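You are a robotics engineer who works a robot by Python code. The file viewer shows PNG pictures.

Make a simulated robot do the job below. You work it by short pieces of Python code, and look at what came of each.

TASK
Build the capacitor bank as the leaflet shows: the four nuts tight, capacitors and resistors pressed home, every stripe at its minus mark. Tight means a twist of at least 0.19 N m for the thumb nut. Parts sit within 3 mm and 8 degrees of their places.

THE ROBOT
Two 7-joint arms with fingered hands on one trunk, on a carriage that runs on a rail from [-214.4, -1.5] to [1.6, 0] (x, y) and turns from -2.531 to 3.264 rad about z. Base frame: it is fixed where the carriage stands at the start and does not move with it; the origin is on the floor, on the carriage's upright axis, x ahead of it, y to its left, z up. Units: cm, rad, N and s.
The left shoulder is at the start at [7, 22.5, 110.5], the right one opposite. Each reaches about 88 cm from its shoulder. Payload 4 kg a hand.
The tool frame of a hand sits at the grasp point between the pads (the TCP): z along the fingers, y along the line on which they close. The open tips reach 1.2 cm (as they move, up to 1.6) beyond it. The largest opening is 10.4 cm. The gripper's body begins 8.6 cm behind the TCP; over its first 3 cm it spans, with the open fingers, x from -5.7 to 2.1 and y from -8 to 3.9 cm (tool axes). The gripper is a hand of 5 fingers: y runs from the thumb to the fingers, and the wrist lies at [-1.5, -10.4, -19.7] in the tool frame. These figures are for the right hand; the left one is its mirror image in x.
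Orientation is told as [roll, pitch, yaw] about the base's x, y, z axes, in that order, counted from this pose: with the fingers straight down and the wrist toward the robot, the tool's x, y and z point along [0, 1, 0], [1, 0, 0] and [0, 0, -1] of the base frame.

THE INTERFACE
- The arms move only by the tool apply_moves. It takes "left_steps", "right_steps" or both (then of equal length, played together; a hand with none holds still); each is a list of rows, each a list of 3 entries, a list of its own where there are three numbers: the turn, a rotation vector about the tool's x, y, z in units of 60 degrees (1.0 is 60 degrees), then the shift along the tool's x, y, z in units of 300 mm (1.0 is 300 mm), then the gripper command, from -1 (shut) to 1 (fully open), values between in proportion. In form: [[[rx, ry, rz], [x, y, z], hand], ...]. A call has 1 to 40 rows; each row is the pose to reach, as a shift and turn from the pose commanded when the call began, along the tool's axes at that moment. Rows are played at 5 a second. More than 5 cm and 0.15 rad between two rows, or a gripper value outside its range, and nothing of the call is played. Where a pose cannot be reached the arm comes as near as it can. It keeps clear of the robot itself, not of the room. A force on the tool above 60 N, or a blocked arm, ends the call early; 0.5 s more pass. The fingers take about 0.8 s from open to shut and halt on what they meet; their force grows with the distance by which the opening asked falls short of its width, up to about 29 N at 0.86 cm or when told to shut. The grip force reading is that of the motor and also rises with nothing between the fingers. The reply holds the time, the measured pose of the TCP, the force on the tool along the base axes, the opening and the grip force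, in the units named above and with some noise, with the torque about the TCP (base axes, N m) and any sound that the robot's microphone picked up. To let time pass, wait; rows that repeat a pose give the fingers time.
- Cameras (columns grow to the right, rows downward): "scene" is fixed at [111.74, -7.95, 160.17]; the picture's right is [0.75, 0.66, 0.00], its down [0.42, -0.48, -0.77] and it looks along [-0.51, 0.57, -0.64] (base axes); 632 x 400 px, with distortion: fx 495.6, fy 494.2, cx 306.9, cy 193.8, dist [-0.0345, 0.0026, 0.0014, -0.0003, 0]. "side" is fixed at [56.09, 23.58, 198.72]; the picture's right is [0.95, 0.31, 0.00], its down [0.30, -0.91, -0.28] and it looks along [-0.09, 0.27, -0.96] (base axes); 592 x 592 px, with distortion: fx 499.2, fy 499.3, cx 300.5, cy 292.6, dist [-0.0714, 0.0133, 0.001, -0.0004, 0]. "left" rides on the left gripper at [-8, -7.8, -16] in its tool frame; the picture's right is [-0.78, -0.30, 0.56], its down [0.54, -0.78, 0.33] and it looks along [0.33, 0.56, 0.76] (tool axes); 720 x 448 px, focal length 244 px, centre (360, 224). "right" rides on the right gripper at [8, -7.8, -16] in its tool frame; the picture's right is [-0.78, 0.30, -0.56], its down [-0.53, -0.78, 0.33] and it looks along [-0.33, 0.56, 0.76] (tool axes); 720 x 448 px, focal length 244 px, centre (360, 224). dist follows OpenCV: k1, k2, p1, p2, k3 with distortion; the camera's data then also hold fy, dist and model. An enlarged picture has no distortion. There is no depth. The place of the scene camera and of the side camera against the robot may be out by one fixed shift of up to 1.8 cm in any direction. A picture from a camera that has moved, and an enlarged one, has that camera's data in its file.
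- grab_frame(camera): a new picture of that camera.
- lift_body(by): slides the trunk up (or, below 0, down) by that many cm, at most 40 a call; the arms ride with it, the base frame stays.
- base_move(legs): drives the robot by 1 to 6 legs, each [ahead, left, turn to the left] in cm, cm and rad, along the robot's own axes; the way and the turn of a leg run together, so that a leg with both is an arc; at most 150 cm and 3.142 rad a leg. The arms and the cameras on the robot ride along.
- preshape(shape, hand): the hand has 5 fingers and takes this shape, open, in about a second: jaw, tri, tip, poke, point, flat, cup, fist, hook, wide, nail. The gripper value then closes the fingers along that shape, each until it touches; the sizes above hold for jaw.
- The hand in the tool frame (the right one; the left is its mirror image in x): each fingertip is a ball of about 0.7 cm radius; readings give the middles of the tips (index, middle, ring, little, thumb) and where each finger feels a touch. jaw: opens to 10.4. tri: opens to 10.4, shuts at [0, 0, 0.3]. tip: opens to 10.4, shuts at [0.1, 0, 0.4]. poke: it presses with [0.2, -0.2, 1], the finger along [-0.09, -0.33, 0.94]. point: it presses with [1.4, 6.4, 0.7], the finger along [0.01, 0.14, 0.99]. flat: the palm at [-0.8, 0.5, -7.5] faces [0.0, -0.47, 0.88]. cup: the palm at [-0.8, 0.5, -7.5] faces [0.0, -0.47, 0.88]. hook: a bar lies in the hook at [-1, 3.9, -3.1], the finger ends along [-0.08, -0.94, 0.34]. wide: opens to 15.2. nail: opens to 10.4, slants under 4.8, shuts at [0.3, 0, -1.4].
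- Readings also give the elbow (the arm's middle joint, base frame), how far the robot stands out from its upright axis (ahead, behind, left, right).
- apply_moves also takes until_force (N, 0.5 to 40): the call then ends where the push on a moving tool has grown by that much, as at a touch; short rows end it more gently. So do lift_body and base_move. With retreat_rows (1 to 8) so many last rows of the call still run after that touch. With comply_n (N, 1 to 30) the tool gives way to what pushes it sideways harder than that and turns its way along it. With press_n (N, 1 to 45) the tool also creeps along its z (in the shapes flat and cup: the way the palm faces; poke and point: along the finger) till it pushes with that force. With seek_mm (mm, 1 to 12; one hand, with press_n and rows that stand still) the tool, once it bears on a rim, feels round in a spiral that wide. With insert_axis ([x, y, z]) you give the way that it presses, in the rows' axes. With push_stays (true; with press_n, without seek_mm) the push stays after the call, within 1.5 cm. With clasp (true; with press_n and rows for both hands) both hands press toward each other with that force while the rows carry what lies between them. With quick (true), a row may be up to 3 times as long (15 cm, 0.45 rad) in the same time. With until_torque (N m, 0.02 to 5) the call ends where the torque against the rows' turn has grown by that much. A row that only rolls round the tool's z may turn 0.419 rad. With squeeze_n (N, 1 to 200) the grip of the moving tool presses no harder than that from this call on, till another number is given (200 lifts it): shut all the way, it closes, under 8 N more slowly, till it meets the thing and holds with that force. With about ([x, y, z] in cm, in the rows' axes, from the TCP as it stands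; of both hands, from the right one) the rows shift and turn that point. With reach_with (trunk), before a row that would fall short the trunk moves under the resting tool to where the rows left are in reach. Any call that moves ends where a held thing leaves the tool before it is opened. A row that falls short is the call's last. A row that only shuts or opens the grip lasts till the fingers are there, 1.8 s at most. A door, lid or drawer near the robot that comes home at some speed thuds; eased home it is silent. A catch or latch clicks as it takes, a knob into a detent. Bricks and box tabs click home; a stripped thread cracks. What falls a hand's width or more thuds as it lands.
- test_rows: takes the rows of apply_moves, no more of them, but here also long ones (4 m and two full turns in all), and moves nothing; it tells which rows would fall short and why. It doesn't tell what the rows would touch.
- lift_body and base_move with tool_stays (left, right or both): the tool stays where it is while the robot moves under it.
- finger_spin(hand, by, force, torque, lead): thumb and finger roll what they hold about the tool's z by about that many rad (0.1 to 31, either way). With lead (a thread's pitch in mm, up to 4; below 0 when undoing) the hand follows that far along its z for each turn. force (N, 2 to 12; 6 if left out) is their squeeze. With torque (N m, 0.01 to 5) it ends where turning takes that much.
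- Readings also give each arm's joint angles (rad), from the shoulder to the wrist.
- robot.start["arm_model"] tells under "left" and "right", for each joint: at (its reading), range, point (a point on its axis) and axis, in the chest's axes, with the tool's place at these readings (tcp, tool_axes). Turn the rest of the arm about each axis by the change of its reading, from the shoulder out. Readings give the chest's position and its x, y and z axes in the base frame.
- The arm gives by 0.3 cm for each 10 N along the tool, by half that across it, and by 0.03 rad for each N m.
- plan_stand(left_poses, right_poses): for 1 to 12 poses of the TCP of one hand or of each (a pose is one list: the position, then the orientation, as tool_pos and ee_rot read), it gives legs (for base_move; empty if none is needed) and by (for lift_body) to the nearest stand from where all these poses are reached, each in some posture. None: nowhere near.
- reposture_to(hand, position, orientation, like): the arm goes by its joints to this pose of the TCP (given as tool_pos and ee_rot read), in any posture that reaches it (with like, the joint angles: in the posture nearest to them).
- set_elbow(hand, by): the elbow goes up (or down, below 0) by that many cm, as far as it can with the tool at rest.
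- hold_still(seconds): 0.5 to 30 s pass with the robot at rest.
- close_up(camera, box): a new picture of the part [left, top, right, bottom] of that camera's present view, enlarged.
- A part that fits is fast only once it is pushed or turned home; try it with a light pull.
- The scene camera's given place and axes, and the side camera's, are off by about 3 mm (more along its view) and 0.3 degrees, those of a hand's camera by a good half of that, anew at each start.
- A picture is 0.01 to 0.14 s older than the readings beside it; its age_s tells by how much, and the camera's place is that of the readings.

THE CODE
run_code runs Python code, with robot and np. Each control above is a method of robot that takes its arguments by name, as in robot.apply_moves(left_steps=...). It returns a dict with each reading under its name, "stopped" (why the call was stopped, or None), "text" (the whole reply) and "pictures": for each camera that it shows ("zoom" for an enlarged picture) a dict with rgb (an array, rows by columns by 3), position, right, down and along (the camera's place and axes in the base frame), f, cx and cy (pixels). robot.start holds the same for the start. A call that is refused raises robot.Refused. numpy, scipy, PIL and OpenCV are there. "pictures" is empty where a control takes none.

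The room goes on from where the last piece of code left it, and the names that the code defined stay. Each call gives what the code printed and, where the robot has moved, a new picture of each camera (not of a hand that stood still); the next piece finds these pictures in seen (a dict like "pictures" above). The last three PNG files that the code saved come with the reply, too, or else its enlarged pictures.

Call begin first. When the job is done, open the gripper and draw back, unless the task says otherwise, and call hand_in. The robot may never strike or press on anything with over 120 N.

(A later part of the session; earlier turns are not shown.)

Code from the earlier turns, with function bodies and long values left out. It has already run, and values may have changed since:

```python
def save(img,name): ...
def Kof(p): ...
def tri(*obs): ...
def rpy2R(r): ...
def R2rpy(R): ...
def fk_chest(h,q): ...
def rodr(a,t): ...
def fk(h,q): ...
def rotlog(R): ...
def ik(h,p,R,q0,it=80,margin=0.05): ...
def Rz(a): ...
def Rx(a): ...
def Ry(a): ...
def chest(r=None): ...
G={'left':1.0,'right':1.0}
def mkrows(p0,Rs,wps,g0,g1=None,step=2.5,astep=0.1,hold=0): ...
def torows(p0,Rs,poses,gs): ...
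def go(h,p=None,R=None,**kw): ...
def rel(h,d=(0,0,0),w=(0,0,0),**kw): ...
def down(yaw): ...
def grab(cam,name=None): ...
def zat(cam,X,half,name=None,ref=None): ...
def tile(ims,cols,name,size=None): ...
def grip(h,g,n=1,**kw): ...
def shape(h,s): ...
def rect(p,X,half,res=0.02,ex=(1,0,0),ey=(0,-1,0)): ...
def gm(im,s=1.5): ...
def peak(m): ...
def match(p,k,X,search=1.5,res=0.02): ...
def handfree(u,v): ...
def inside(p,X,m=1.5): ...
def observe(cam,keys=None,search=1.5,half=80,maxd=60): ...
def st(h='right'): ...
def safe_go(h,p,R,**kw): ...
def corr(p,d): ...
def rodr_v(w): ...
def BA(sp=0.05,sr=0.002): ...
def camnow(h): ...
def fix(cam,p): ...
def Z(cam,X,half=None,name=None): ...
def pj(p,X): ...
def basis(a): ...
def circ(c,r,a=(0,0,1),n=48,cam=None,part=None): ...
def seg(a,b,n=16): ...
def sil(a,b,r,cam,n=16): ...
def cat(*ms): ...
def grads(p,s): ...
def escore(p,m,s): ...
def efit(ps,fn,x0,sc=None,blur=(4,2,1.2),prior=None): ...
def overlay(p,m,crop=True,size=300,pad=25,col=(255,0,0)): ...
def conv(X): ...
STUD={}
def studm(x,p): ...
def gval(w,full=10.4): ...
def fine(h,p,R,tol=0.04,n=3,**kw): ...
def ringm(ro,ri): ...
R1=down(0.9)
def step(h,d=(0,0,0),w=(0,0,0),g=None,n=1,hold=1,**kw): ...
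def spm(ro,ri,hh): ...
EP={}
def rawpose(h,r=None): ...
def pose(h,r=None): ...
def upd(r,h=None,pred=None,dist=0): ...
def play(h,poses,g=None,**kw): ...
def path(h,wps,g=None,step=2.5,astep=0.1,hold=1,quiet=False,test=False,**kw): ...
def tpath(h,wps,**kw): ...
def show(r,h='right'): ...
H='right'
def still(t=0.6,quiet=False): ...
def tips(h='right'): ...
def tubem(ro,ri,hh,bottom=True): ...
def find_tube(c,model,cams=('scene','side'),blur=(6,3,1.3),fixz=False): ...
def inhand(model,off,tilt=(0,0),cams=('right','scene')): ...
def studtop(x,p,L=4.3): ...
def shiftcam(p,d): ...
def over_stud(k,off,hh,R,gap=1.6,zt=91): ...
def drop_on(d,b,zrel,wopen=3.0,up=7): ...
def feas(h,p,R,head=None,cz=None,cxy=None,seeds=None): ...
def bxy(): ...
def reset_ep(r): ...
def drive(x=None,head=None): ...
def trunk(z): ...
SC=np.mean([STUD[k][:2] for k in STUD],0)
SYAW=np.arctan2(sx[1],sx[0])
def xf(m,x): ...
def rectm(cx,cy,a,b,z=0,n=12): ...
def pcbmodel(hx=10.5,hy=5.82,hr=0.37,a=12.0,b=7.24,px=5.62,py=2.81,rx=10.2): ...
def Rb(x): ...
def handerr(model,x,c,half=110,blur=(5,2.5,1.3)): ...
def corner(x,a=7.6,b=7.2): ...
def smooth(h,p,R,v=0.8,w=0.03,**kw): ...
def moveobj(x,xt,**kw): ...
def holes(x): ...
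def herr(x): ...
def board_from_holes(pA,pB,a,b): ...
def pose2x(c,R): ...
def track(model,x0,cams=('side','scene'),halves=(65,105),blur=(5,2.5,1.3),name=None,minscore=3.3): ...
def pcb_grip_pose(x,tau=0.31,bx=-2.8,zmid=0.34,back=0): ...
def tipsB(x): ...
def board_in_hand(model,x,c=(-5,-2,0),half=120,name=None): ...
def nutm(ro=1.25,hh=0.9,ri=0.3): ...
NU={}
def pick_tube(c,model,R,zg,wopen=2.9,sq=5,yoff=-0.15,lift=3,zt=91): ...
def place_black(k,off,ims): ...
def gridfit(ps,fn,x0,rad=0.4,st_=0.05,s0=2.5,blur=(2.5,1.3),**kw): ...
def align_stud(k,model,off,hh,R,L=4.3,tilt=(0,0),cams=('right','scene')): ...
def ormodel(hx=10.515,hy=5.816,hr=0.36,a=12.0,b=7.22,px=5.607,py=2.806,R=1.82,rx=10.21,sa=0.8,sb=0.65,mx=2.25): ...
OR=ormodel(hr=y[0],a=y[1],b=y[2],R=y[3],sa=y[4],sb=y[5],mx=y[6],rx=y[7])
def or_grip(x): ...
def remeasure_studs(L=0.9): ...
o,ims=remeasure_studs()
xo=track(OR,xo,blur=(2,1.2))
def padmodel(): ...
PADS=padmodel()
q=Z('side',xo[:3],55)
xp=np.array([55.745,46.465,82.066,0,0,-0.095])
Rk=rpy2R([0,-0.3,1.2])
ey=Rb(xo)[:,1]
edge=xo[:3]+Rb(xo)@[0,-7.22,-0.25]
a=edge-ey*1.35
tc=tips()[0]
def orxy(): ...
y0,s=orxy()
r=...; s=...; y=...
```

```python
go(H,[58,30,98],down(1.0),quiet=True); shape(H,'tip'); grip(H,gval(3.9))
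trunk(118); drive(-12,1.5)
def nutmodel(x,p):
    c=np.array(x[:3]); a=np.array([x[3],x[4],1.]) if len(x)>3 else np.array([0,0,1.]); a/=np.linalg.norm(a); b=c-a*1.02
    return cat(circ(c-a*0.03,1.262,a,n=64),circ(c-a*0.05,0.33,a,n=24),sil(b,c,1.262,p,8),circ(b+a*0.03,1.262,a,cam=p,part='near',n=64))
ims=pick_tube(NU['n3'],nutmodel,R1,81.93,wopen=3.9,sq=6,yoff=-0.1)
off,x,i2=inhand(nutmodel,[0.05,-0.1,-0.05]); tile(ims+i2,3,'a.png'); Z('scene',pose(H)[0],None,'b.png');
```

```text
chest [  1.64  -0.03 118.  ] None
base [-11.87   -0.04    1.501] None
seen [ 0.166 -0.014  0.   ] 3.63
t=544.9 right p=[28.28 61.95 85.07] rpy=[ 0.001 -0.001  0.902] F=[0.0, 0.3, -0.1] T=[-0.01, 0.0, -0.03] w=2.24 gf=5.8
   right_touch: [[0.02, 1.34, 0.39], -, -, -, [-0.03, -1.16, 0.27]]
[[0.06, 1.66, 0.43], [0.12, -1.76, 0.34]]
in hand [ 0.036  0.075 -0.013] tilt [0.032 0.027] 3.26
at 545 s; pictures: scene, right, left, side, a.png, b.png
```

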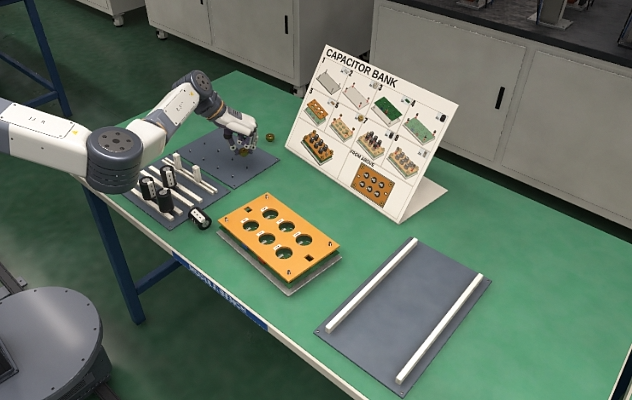

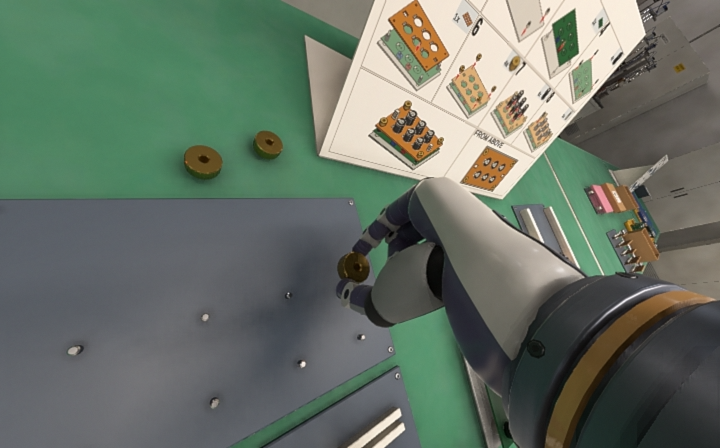

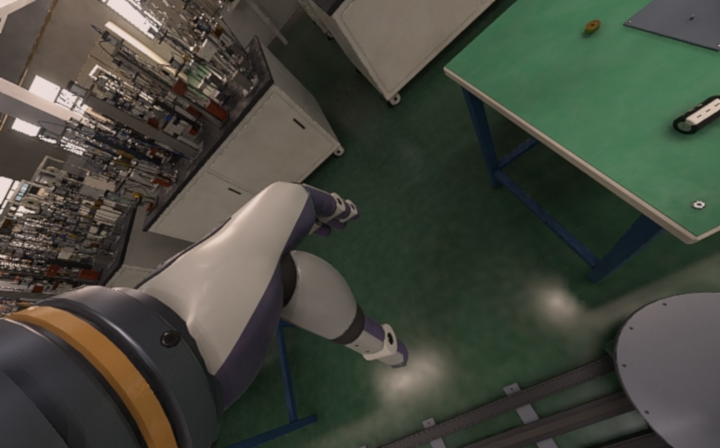

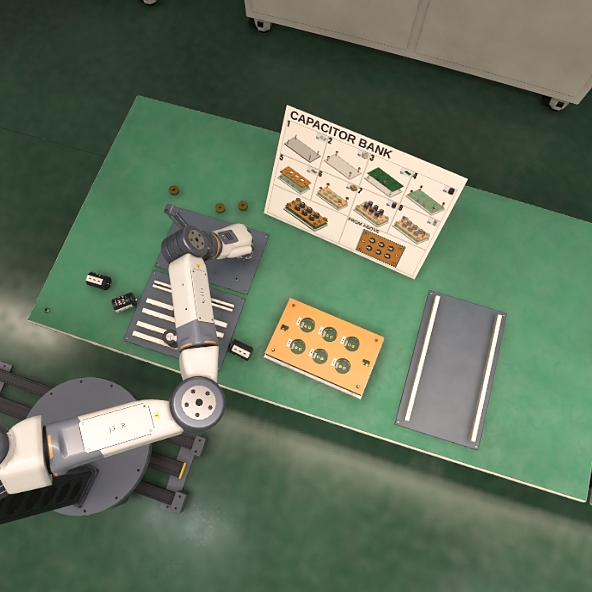

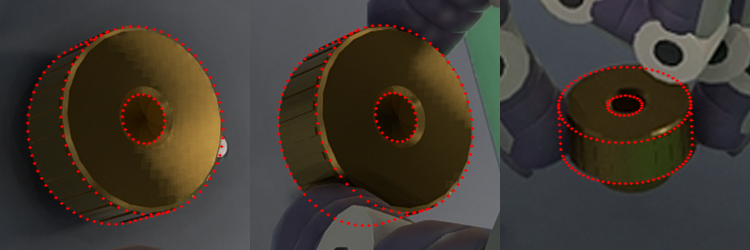

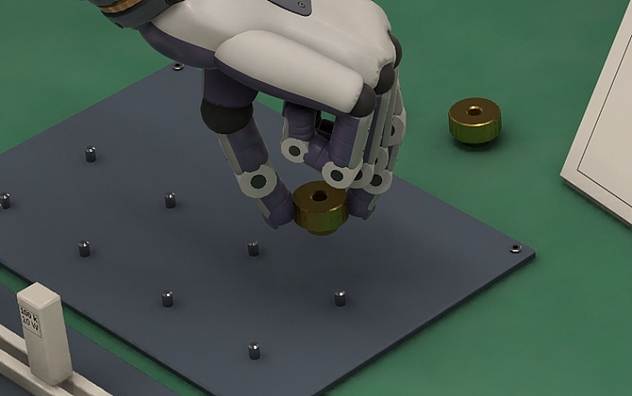

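```python
def camfit(ph,model,x,blur=(5,2.5,1.3)):
    f=lambda y,p:xf(model,np.r_[x[:3]+y[:3],x[3:5],x[5]+y[3]])
    y,s=efit([ph],f,[0,0,0,0],sc=[.08,.08,.08,.005],blur=blur,prior=lambda y:0.02*np.sum((y/[.2,.2,.12,.004])**2))
    return y,s,f(y,ph)
def local_err(y,x,c):
    """error of the hand's believed position, judged at the point c"""
    return -(y[:3]+np.cross([0,0,y[3]],np.array(c)-x[:3]))
def align_nut(k,off,tilt=(0,0)):
    S=np.r_[STUD[k][:2],85.12]
    pw=Z('right',S,130); y,s,m=camfit(pw,OR,xo); e=local_err(y,xo,S); print('cam err',e,round(s,2))
    p,Rr=pose(H); c=p+e+Rr@off
    ph=shiftcam(Z('right',c-[0,0,1]),e); ps=[ph,Z('scene',c)]
    x,s=efit(ps,nutmodel,[*c,*tilt],blur=(4,2.5,1.3),prior=lambda y:0.3*np.sum(((y[:3]-c)/0.3)**2))
    a=np.r_[x[3:5],1]; a/=np.linalg.norm(a); b=x[:3]-a*1.67
    d=S[:2]-b[:2]; print('nut',x,round(s,2),'bottom',b,'corr',d,'in hand',Rr.T@(x[:3]-p-e))
    return d,b,x,[overlay(q,cat(nutmodel(x,q),studtop(S,q,0.9)),size=350) for q in ps]+[overlay(pw,m,size=350)]
xo=track(OR,np.r_[55.7,46.47,xo[2:]],blur=(2,1.2))
over_stud('BL',off,1.67,R1,gap=1.0,zt=91)
d,b,x,ims=align_nut('BL',off); tile(ims,3,'a.png')
```

```text
board [55.686 46.497 84.163 -0.     0.    -0.096] 5.55
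cam err [0.056 0.069 0.004] 1.62
nut [45.926 53.231 87.734  0.019  0.001] 3.44 bottom [45.894 53.23  86.064] corr [-0.099  0.003] in hand [-0.029  0.096  0.049]
at 548 s; pictures: scene, right, side, a.png
```

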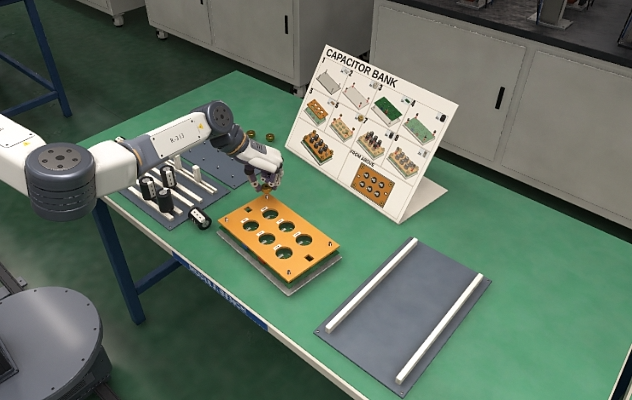

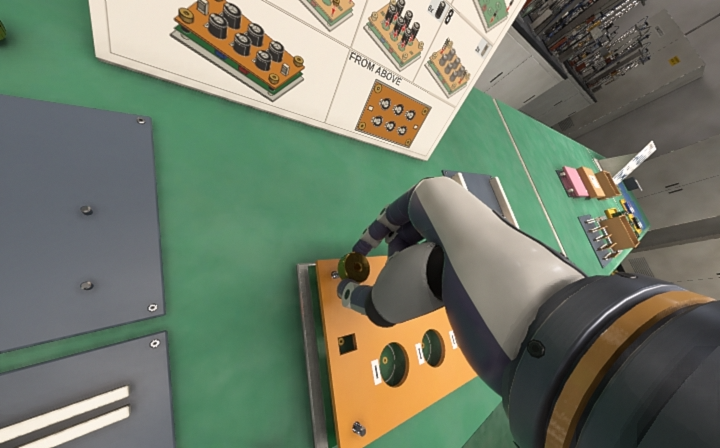

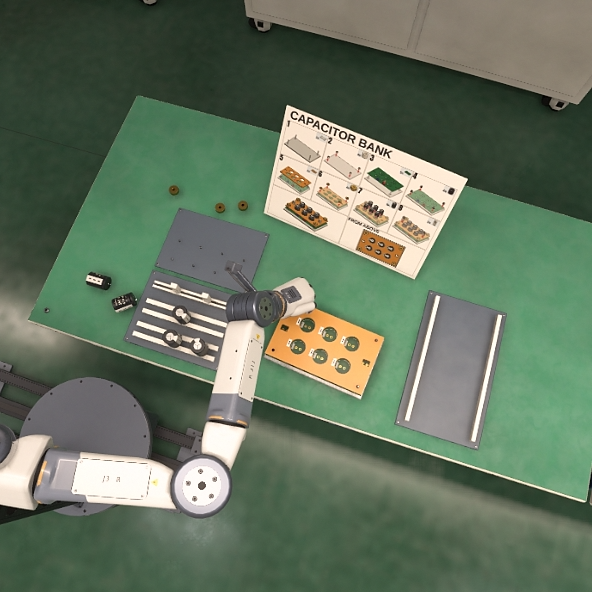

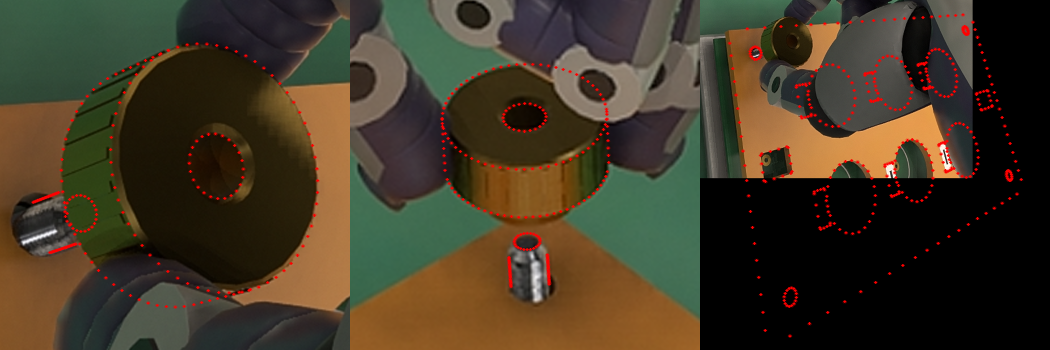

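```python
step(H,[d[0],d[1],85.4-b[2]],n=3)
r=step(H,[0,0,-0.9],n=14,until_force=2.5); show(r); r=still()
def nutpose(c,cams=('right','scene'),name=None,e=np.zeros(3)):
    ps=[Z(k,c) for k in cams]
    for q in ps:
        if q['cam']=='right': shiftcam(q,e)
    x,s=efit(ps,nutmodel,[*c,0,0],blur=(6,3,1.3),prior=lambda y:0.2*np.sum(((y[:3]-c)/0.4)**2))
    if name: tile([overlay(q,nutmodel(x,q),size=400,pad=45) for q in ps],len(ps),name)
    print('nut',x,round(s,2)); return x
p,R=pose(H); x=nutpose(np.r_[STUD['BL'][:2],p[2]-0.03],name='a.png',e=np.array([0.056,0.069,0])); print(r['text'])
```

```text
t=552.3 right p=[45.84 52.99 86.18] rpy=[-0.002  0.     0.903] F=[1.2, -0.3, 0.1] T=[-0.01, 0.0, 0.0] w=2.21 gf=6.1
   right_touch: [[0.19, 1.4, 0.47], -, -, -, [-0.16, -1.18, 0.31]]
t=552.9 right p=[45.84 52.99 86.18] rpy=[-0.002 -0.002  0.903] F=[0.67, -0.29, -0.23] T=[0.0, 0.01, 0.0] w=2.21 gf=5.8
   right_touch: [[0.17, 1.32, 0.38], -, -, -, [-0.1, -1.18, 0.27]]
nut [45.936 53.129 86.255  0.086  0.105] 3.13
time: 552.9
left_tool_pos: [-49.78, 36.05, 120.53]
left_ee_rot: [0.004, 0.002, 1.51]
left_contact_force: [0.7, -0.3, -0.8]
left_mean force: [0.19, 0.02, 0.11]
left_torque: [0.01, -0.03, -0.01]
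left_gripper_width: 10.37
left_finger_force: 0.2
left_shape: jaw
left_fingertips: [[-0.57, 5.8, 0.26], [1.13, 5.9, 0.43], [2.69, 6.01, -0.06], [4.35, 5.77, -1.88], [0.0, -5.85, 0.12]]
left_joint angles: [1.169, 1.862, -0.405, 2.208, 1.848, -1.536, 0.504]
left_elbow: [-67.1, 3.37, 123.42]
right_tool_pos: [45.84, 52.99, 86.18]
right_ee_rot: [-0.002, -0.002, 0.903]
right_contact_force: [0.6, 0.7, 0.2]
right_mean force: [0.67, -0.29, -0.23]
right_torque: [0.0, 0.01, 0.0]
right_gripper_width: 2.21
right_finger_force: 5.8
right_shape: tip
right_fingertips: [[0.06, 1.66, 0.43], [-0.89, -0.23, -5.93], [-2.44, -0.35, -6.62], [-3.69, -0.52, -7.11], [0.02, -1.8, 0.27]]
right_touch: [[0.17, 1.32, 0.38], -, -, -, [-0.1, -1.18, 0.27]]
right_joint angles: [0.913, 1.281, -1.107, 1.546, 0.838, -1.005, 1.047]
right_elbow: [43.98, 12.73, 111.74]
trunk travel left (down, up): [-67.5, 26.5]
robot x, y, heading: [-11.7, 0.03, 1.504]
stands out: [61.4, 29.9, 224.8, 60.9]
chest position: [-11.88, -0.09, 118.1]
chest axes: [[0.07, 0.9975, 0.0], [-0.9975, 0.07, 0.0001], [0.0001, 0.0, 1.0]]
at 553 s; pictures: scene, right, side, a.png
```

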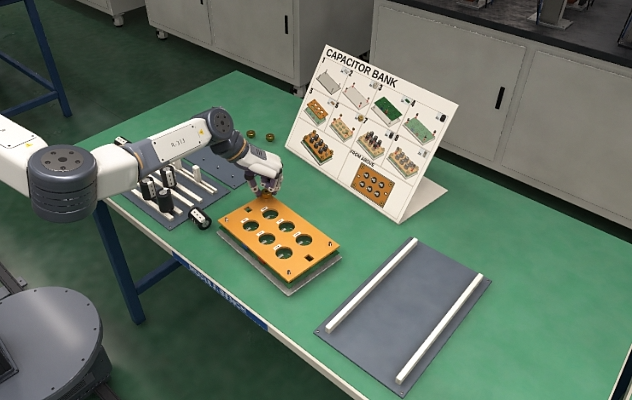

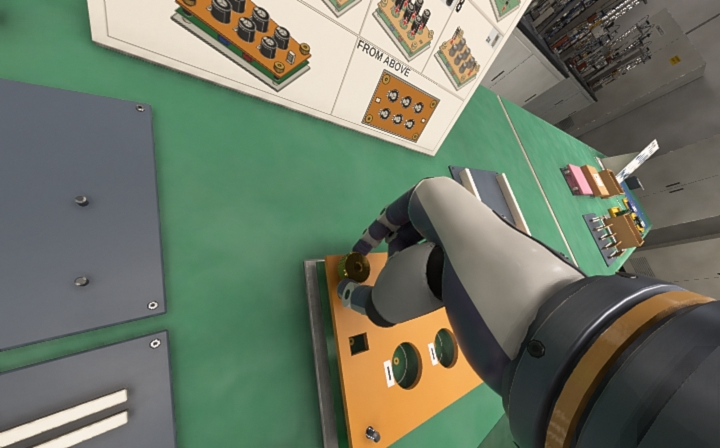

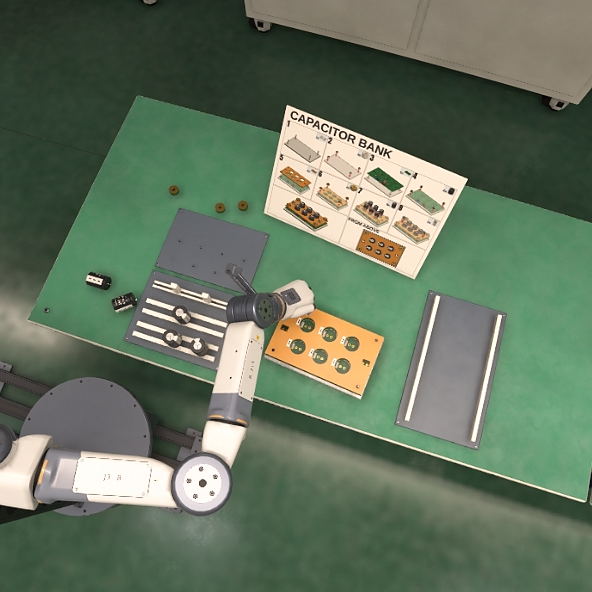

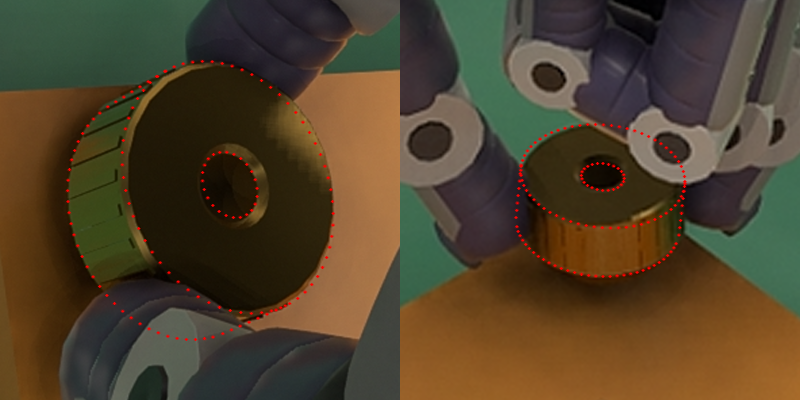

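```python
r=step(H,[0.03,0,-0.5],n=10,until_force=2.5); show(r); r=still()
def nutz(k,z0,cams=('scene',),name=None):
    S=STUD[k]; ps=[Z(c,[S[0],S[1],z0]) for c in cams]
    zs=np.arange(z0-0.6,z0+0.6,0.02); sc=[sum(escore(p,nutmodel([S[0],S[1],z],p),1.5) for p in ps) for z in zs]
    x,s=efit(ps,nutmodel,[S[0],S[1],zs[np.argmax(sc)]],blur=(1.3,),prior=lambda y:np.sum(((y[:2]-S[:2])/0.05)**2)*0.1)
    if name: tile([overlay(q,nutmodel(x,q),size=400,pad=45) for q in ps],len(ps),name)
    print(k,'nut top',x,round(s,2)); return x[2]
nutz('BL',86.1,name='a.png')
```

```text
t=554.9 right p=[45.84 52.97 86.14] rpy=[-0.002 -0.002  0.903] F=[0.3, 0.7, 0.7] T=[0.05, 0.02, -0.02] w=2.21 gf=5.8
   STOPPED: stopped in row 7 (right hand): the force on the tool changed by as much as was asked; the commanded pose now lies on the row's line, as far along as the tool got
   right_touch: [[0.14, 1.31, 0.39], -, -, -, [0.07, -1.18, 0.26]]
t=554.9 right p=[45.84 52.97 86.14] rpy=[-0.002 -0.002  0.903] F=[0.3, 0.7, 0.7] T=[0.05, 0.02, -0.02] w=2.21 gf=5.8
   STOPPED: stopped in row 7 (right hand): the force on the tool changed by as much as was asked; the commanded pose now lies on the row's line, as far along as the tool got
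   right_touch: [[0.14, 1.31, 0.39], -, -, -, [0.07, -1.18, 0.26]]
t=555.5 right p=[45.7  53.13 86.14] rpy=[-0.002 -0.002  0.899] F=[1.01, -0.29, 1.76] T=[0.03, 0.0, 0.01] w=2.21 gf=6.3
   right_touch: [[0.11, 1.3, 0.48], -, -, -, [-0.13, -1.22, 0.28]]
BL nut top [45.799 53.235 86.135] 3.21
at 556 s; pictures: scene, side, a.png
```

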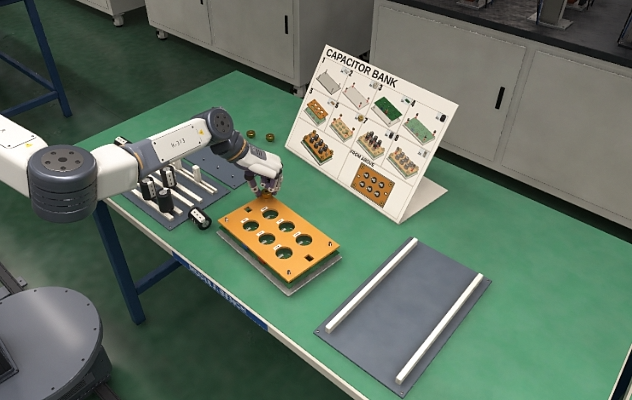

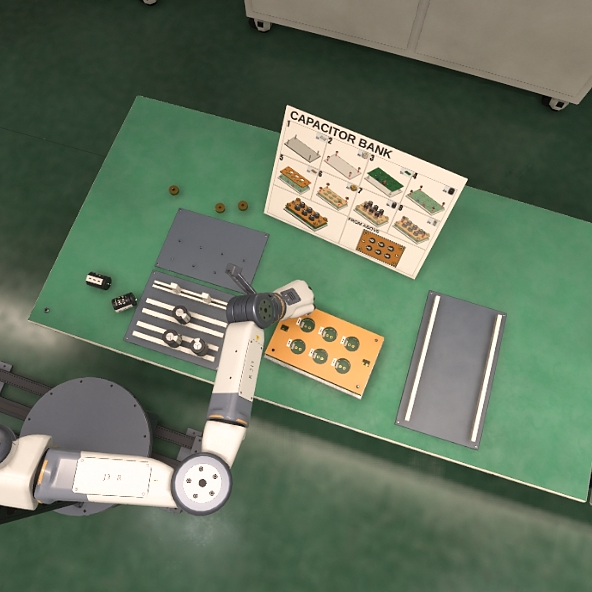

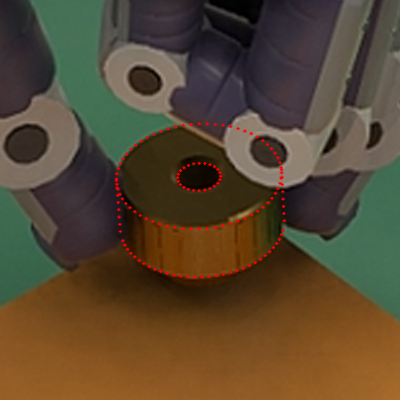

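```python
def spin(by,**kw):
    r=robot.finger_spin(hand=H,by=by,**kw); EP.pop(H,None); upd(r); G[H]=gval(r['right_gripper_width']); show(r); return r
r=spin(6.3,force=6,torque=0.1,lead=1.0)
nutz('BL',86.1,name='a.png')
```

```text
t=574.1 right p=[45.56 53.18 86.08] rpy=[-0.001 -0.001  0.902] F=[-0.7, 0.5, -0.5] T=[0.0, -0.01, -0.03] w=2.92 gf=0.1
   fingers rolled: 6.301 | strokes: 9
BL nut top [45.794 53.23  85.998] 3.62
at 574 s; pictures: scene, right, side, a.png
```

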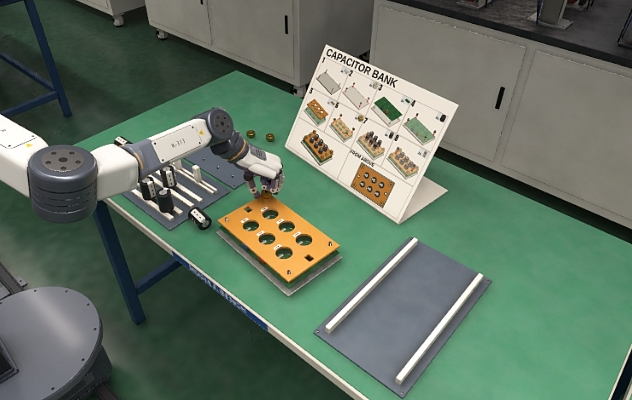

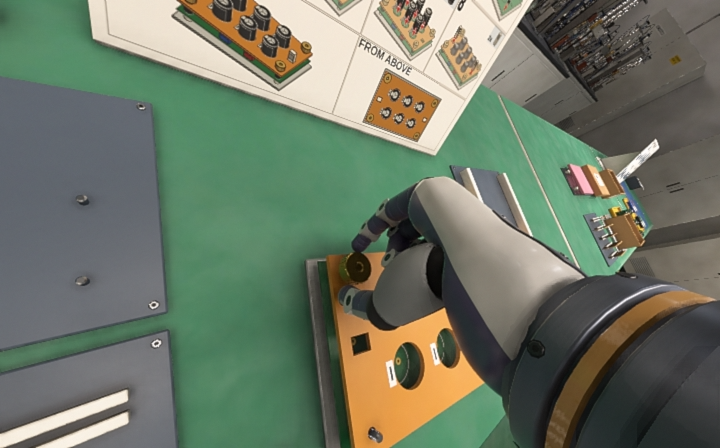

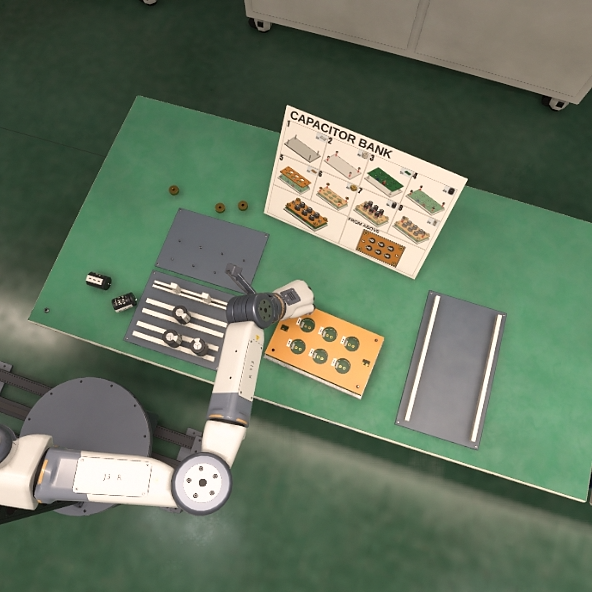

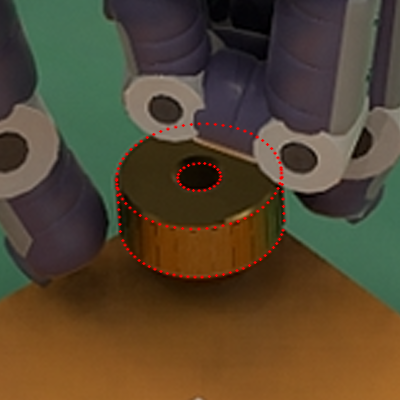

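```python
r=spin(19,force=6,torque=0.08,lead=1.0); print(r['text'].split('\n')[:4], [k for k in r if not k.startswith(('left','right'))])
nutz('BL',85.85,name='a.png'); print(orxy())
```

```text
t=628.3 right p=[45.67 53.29 85.75] rpy=[ 0.008 -0.006  0.167] F=[0.31, -0.01, 0.04] T=[0.03, 0.0, 0.03] w=2.85 gf=0.1
   STOPPED: the twist at the wrist rose to the torque asked for
   fingers rolled: 12.636 | strokes: 19 | stopped: the twist at the wrist rose to the torque asked for
['time: 628.3', 'left_tool_pos: [-49.79, 36.05, 120.52]', 'left_ee_rot: [0.004, 0.002, 1.51]', 'left_contact_force: [1.0, -0.6, -0.9]'] ['stopped', 'text', 'time', 'trunk travel left (down, up)', 'robot x, y, heading', 'stands out', 'chest position', 'chest axes', 'fingers rolled', 'strokes', 'pictures']
BL nut top [45.777 53.212 85.749] 2.5
(array([55.647, 46.464, -0.093]), np.float64(5.245549142385513))
at 628 s; pictures: scene, right, side, a.png
```

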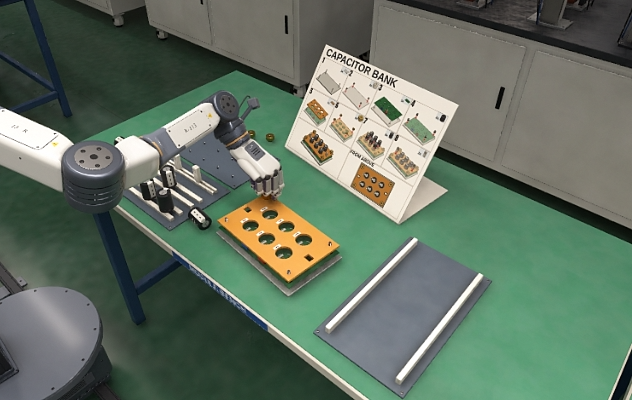

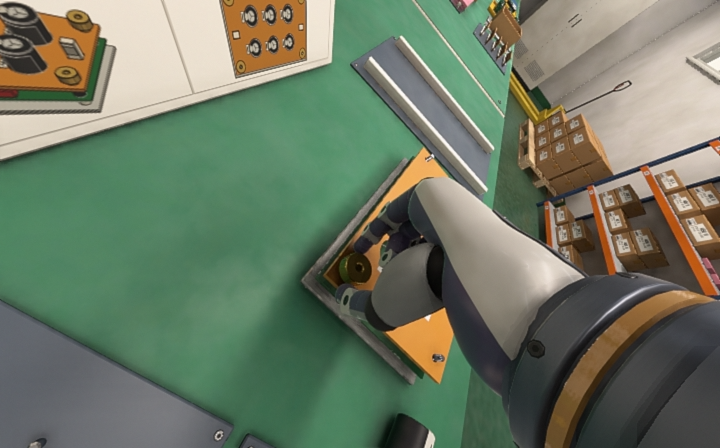

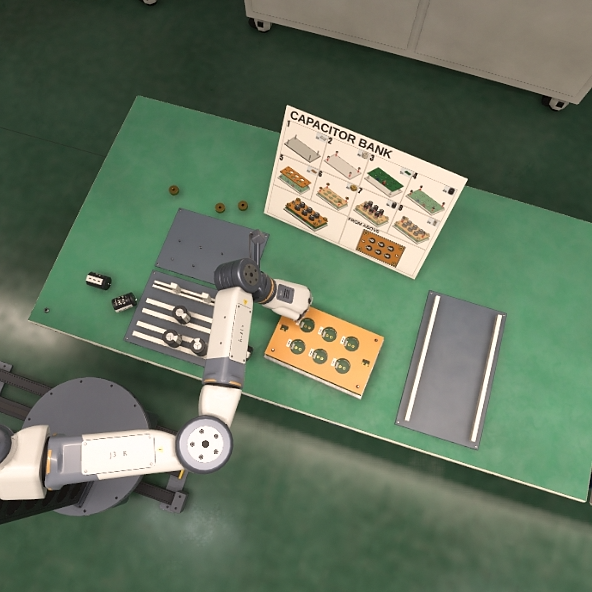

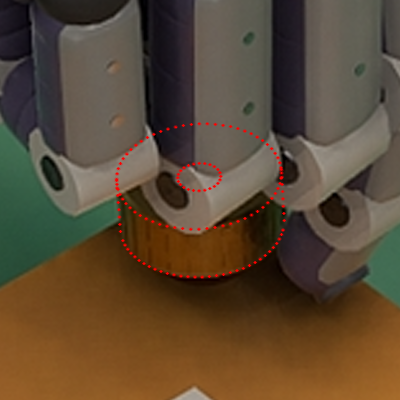

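```python
grip(H,gval(3.9),n=2); step(H,[0,0,6],n=5)
tpath(H,[([30,60,93],R1)],quiet=True)
def boards(name=None):
    global xo,xp
    xo=track(OR,xo,blur=(2.5,1.2))
    q=Z('side',xo[:3],55); y,s=efit([q],lambda y,p:xf(PADS,[y[0],y[1],82.066,0,0,y[2]]),[xp[0],xp[1],xp[5]],sc=[.05,.05,.004],blur=(2,1.2))
    y2,s2=efit([q],lambda y,p:xf(OR,[y[0],y[1],84.166,0,0,y[2]]),[xo[0],xo[1],xo[5]],sc=[.05,.05,.004],blur=(2,1.2))
    xp=np.array([y[0],y[1],82.066,0,0,y[2]]); print('pcb',y.round(4),round(s,2),'holder',y2.round(4),'diff',(y2-y).round(4))
    if name: save(q['rgb'],name)
boards('a.png'); nutz('BL',85.8,cams=('scene','side'),name='b.png')
```

```text
board [55.638 46.465 84.167 -0.003 -0.002 -0.094] 5.51
pcb [55.74  46.468 -0.093] 6.45 holder [55.648 46.465 -0.093] diff [-0.092 -0.003  0.   ]
BL nut top [45.773 53.25  85.728] 3.93
at 632 s; pictures: scene, right, side, a.png, b.png
```

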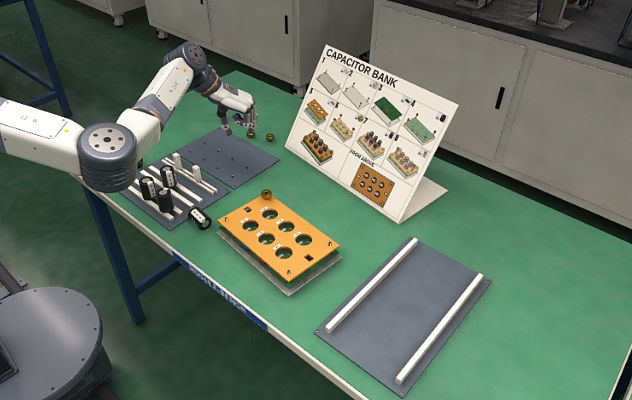

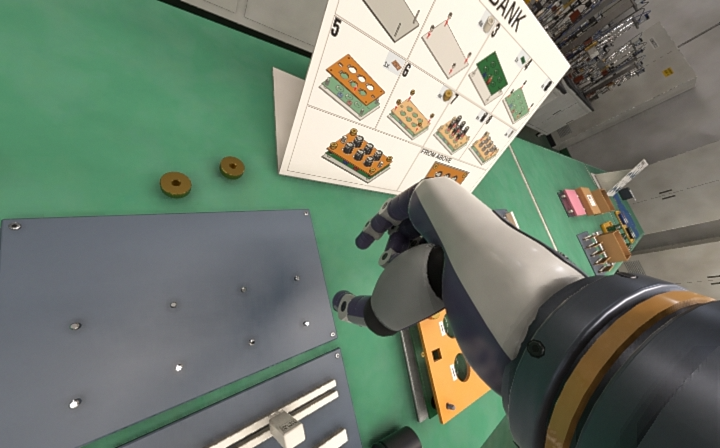

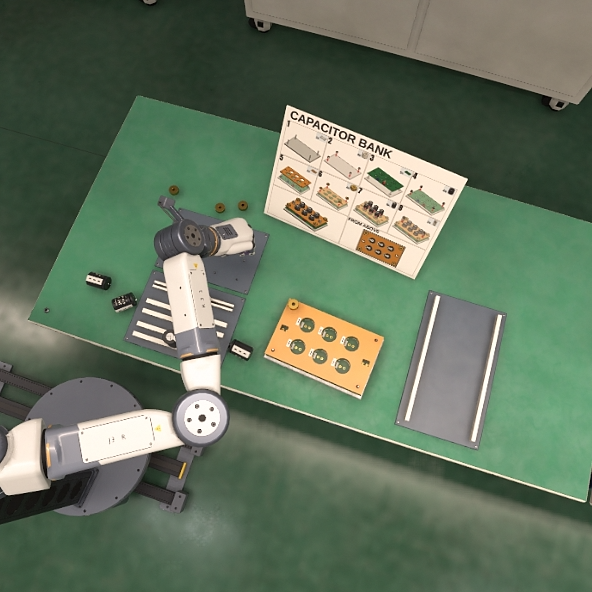

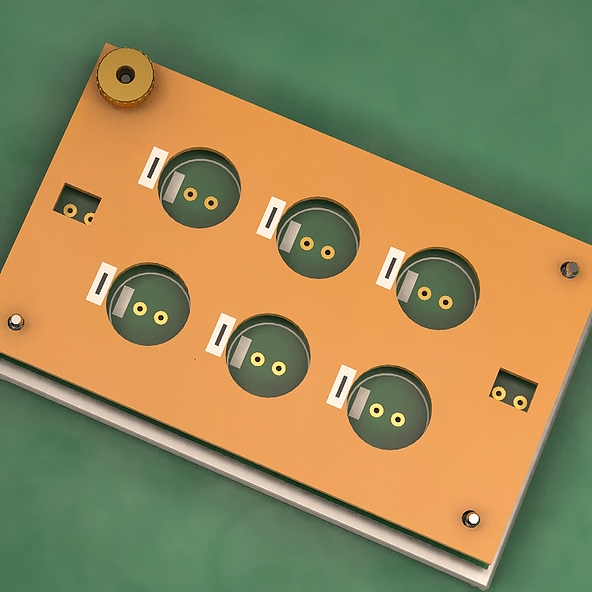

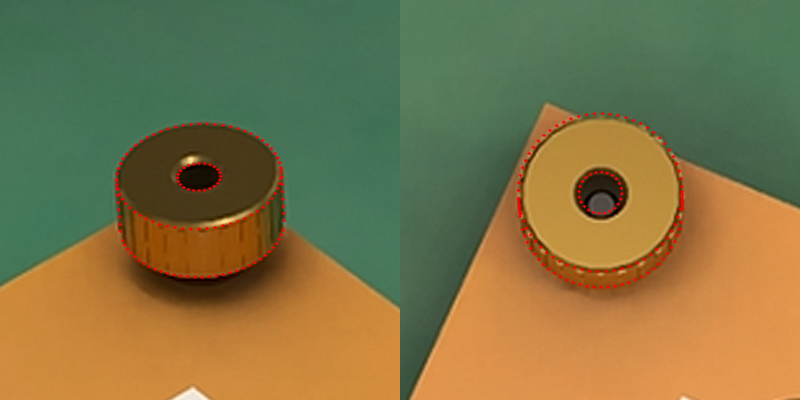

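```python
grip(H,gval(0.3),n=2); tc=tips()[0]; print(tips().tolist())
Rk=down(0.45); ex=Rb(xo)[:,0]
a=xo[:3]+Rb(xo)@[-12.02-1.5,2.0,-0.25]
tpath(H,[(a+[0,0,8]-Rk@tc,Rk),(a+[0,0,3]-Rk@tc,Rk)],quiet=True)
r=go(H,a-Rk@tc,Rk,step=0.4,until_force=2.5); assert not r['stopped']
y0,s=orxy(); print(y0,s,tipsB(xo))
for i in range(22):
    r=step(H,ex*(0.15 if i<2 else 0.05),hold=2); y,s=orxy(); d=(y[:2]-y0[:2])@ex[:2]; F=np.array(r.get('right_mean force',r['right_contact_force'])); print(i,y.round(4),round(d,3),F)
    if d>0.06 or s<3.5 or np.linalg.norm(F)>5: break
step(H,-ex*1.0,n=2); step(H,[0,0,8],n=4); tpath(H,[([30,60,93],R1)],quiet=True,g=gval(3.9)); boards('a.png')
```

```text
[[0.09, 0.85, 0.38], [-0.87, -0.28, -4.75], [-2.49, -0.62, -5.67], [-3.55, -0.84, -6.18], [-0.06, -0.9, 0.3]]
t=638.7 right p=[41.67 49.46 84.39] rpy=[-0.003 -0.005  0.447] F=[0.4, 0.3, 0.5] T=[-0.01, 0.02, 0.0] w=0.11 gf=0.1
[55.648 46.466 -0.093] 5.377275073433216 [[-13.51, 2.1, -0.18], [-14.12, 0.55, 4.85], [-15.03, 1.13, -0.13]]
0 [55.648 46.464 -0.093] 0.001 [-0.03 -0.13 -0.43]
1 [55.648 46.466 -0.093] -0.0 [-0.28  0.05 -0.25]
2 [55.648 46.466 -0.093] 0.0 [-0.45  0.29 -0.02]
3 [55.647 46.466 -0.093] -0.001 [0.1  0.42 0.04]
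4 [55.648 46.466 -0.093] -0.0 [-0.13 -0.05 -0.17]
5 [55.647 46.465 -0.093] -0.001 [ 0.29 -0.05 -0.07]
6 [55.647 46.465 -0.093] -0.0 [-0.34  0.11  0.34]
7 [55.652 46.469 -0.093] 0.004 [-0.22 -0.78 -0.18]
8 [55.654 46.472 -0.093] 0.005 [-0.68 -0.98  0.17]
9 [55.656 46.474 -0.093] 0.007 [-0.72 -0.2  -0.04]
10 [55.658 46.477 -0.092] 0.009 [-1.32 -0.31  0.81]
11 [55.657 46.477 -0.092] 0.008 [-1.74 -0.47  0.8 ]
12 [55.658 46.476 -0.092] 0.009 [-2.05 -0.67  0.47]
13 [55.66  46.478 -0.092] 0.012 [-2.23 -0.38  0.14]
14 [55.661 46.478 -0.093] 0.013 [-2.4  -0.21  0.16]
15 [55.669 46.481 -0.092] 0.02 [-3.58 -0.61 -0.13]
16 [55.689 46.48  -0.093] 0.04 [-3.11 -0.52 -0.54]
17 [55.705 46.48  -0.093] 0.056 [-3.61 -0.43 -0.64]
18 [55.727 46.484 -0.093] 0.077 [-3.2  -0.19 -0.26]
board [55.724 46.484 84.162 -0.005 -0.002 -0.093] 5.5
pcb [55.781 46.457 -0.093] 6.44 holder [55.733 46.482 -0.093] diff [-0.048  0.025 -0.   ]
at 656 s; pictures: scene, side, a.png
```

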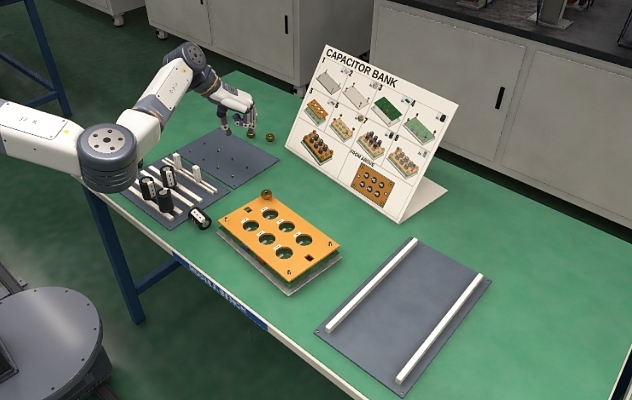

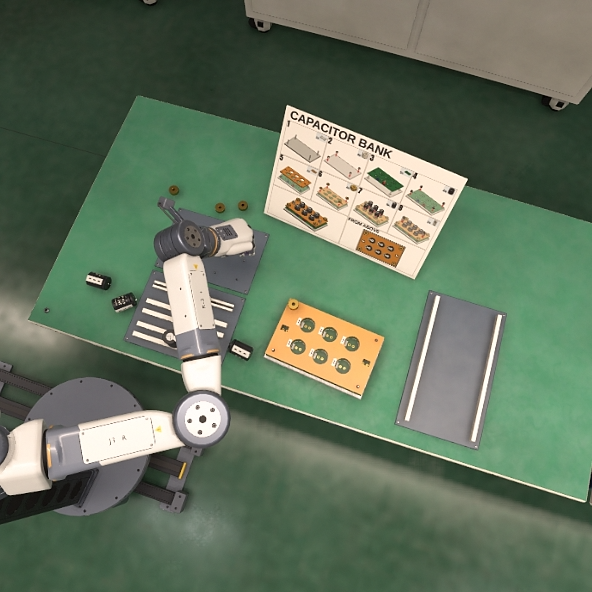

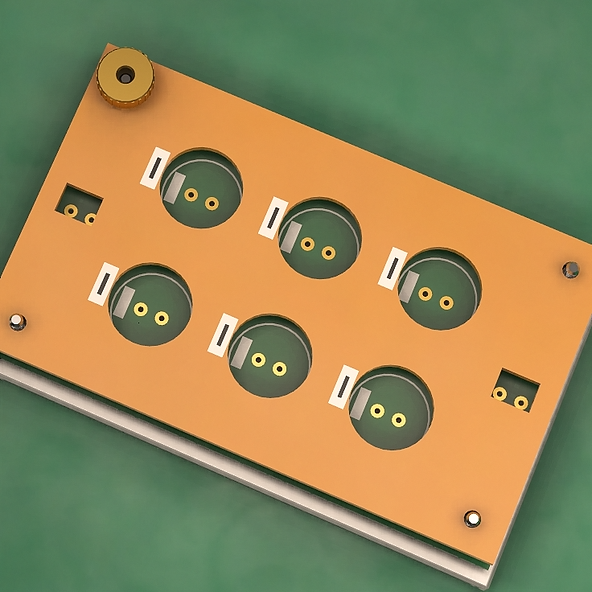

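```python
def tipm(x,p):
    c=np.array([x[0],x[1],85.12]); return cat(circ(c,0.19,n=24),sil(c-[0,0,0.7],c-[0,0,0.25],0.3,p,6))
def restud(ks):
    D=[];ims=[]
    for k in ks:
        S=STUD[k]; ps=[Z(cam,[S[0],S[1],85]) for cam in['side','scene']]
        y,s=efit(ps,tipm,S[:2],blur=(2.5,1.5,1)); print(k,y-S[:2],round(s,2)); D.append(y-S[:2]); ims+=[overlay(p,tipm(y,p),size=150,pad=12) for p in ps]
    return np.array(D),ims
D,ims=restud(['FL','FR','BR']); tile(ims,6,'b.png')
for k in STUD: STUD[k][:2]+=[0.04,-0.011]
def fit_nut(k,n,zg,Rp=R1):
    ims=pick_tube(NU[n],nutmodel,Rp,zg,wopen=3.9,sq=6,yoff=-0.1)
    off,x,i2=inhand(nutmodel,[0.05,0,-0.03])
    over_stud(k,off,1.67,R1,gap=1.0,zt=91)
    d,b,x,i3=align_nut(k,off); tile(i3+i2,3,'a.png')
    if np.linalg.norm(d)>0.3 or np.hypot(*x[3:5])>0.08: raise RuntimeError('check')
    step(H,[d[0],d[1],85.4-b[2]],n=3)
    r=step(H,[0,0,-1.4],n=20,until_force=2.0); z=nutz(k,86.2)
    if not(86.0<z<86.3): raise RuntimeError('not on thread')
fit_nut('FR','n2',81.42)
```

```text
FL [-0.004 -0.002] 6.01
FR [ 0.005 -0.008] 5.66
BR [ 0.016 -0.036] 3.97
seen [ 0.106 -0.117  0.   ] 3.8
t=664.3 right p=[24.77 75.49 84.55] rpy=[0.003 0.    0.903] F=[0.2, -0.3, -0.8] T=[0.02, 0.04, -0.02] w=1.87 gf=5.5
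   right_touch: [[0.13, 1.15, 0.4], -, -, -, [0.01, -1.22, 0.28]]
[[0.06, 1.63, 0.38], [0.03, -1.88, 0.29]]
in hand [ 0.136  0.063 -0.056] tilt [0.061 0.021] 3.23
cam err [ 0.074  0.068 -0.005] 1.29
nut [65.419 39.395 87.754  0.043  0.049] 2.96 bottom [65.347 39.314 86.088] corr [0.326 0.324] in hand [ 0.283  0.09  -0.042]
Traceback (most recent call last):
  File "code87", line 21, in <module>
    fit_nut('FR','n2',81.42)
    ~~~~~~~^^^^^^^^^^^^^^^^^
  File "code87", line 17, in fit_nut
    if np.linalg.norm(d)>0.3 or np.hypot(*x[3:5])>0.08: raise RuntimeError('check')
                                                        ^^^^^^^^^^^^^^^^^^^^^^^^^^^
RuntimeError: check
at 672 s; pictures: scene, right, side, b.png, a.png
```

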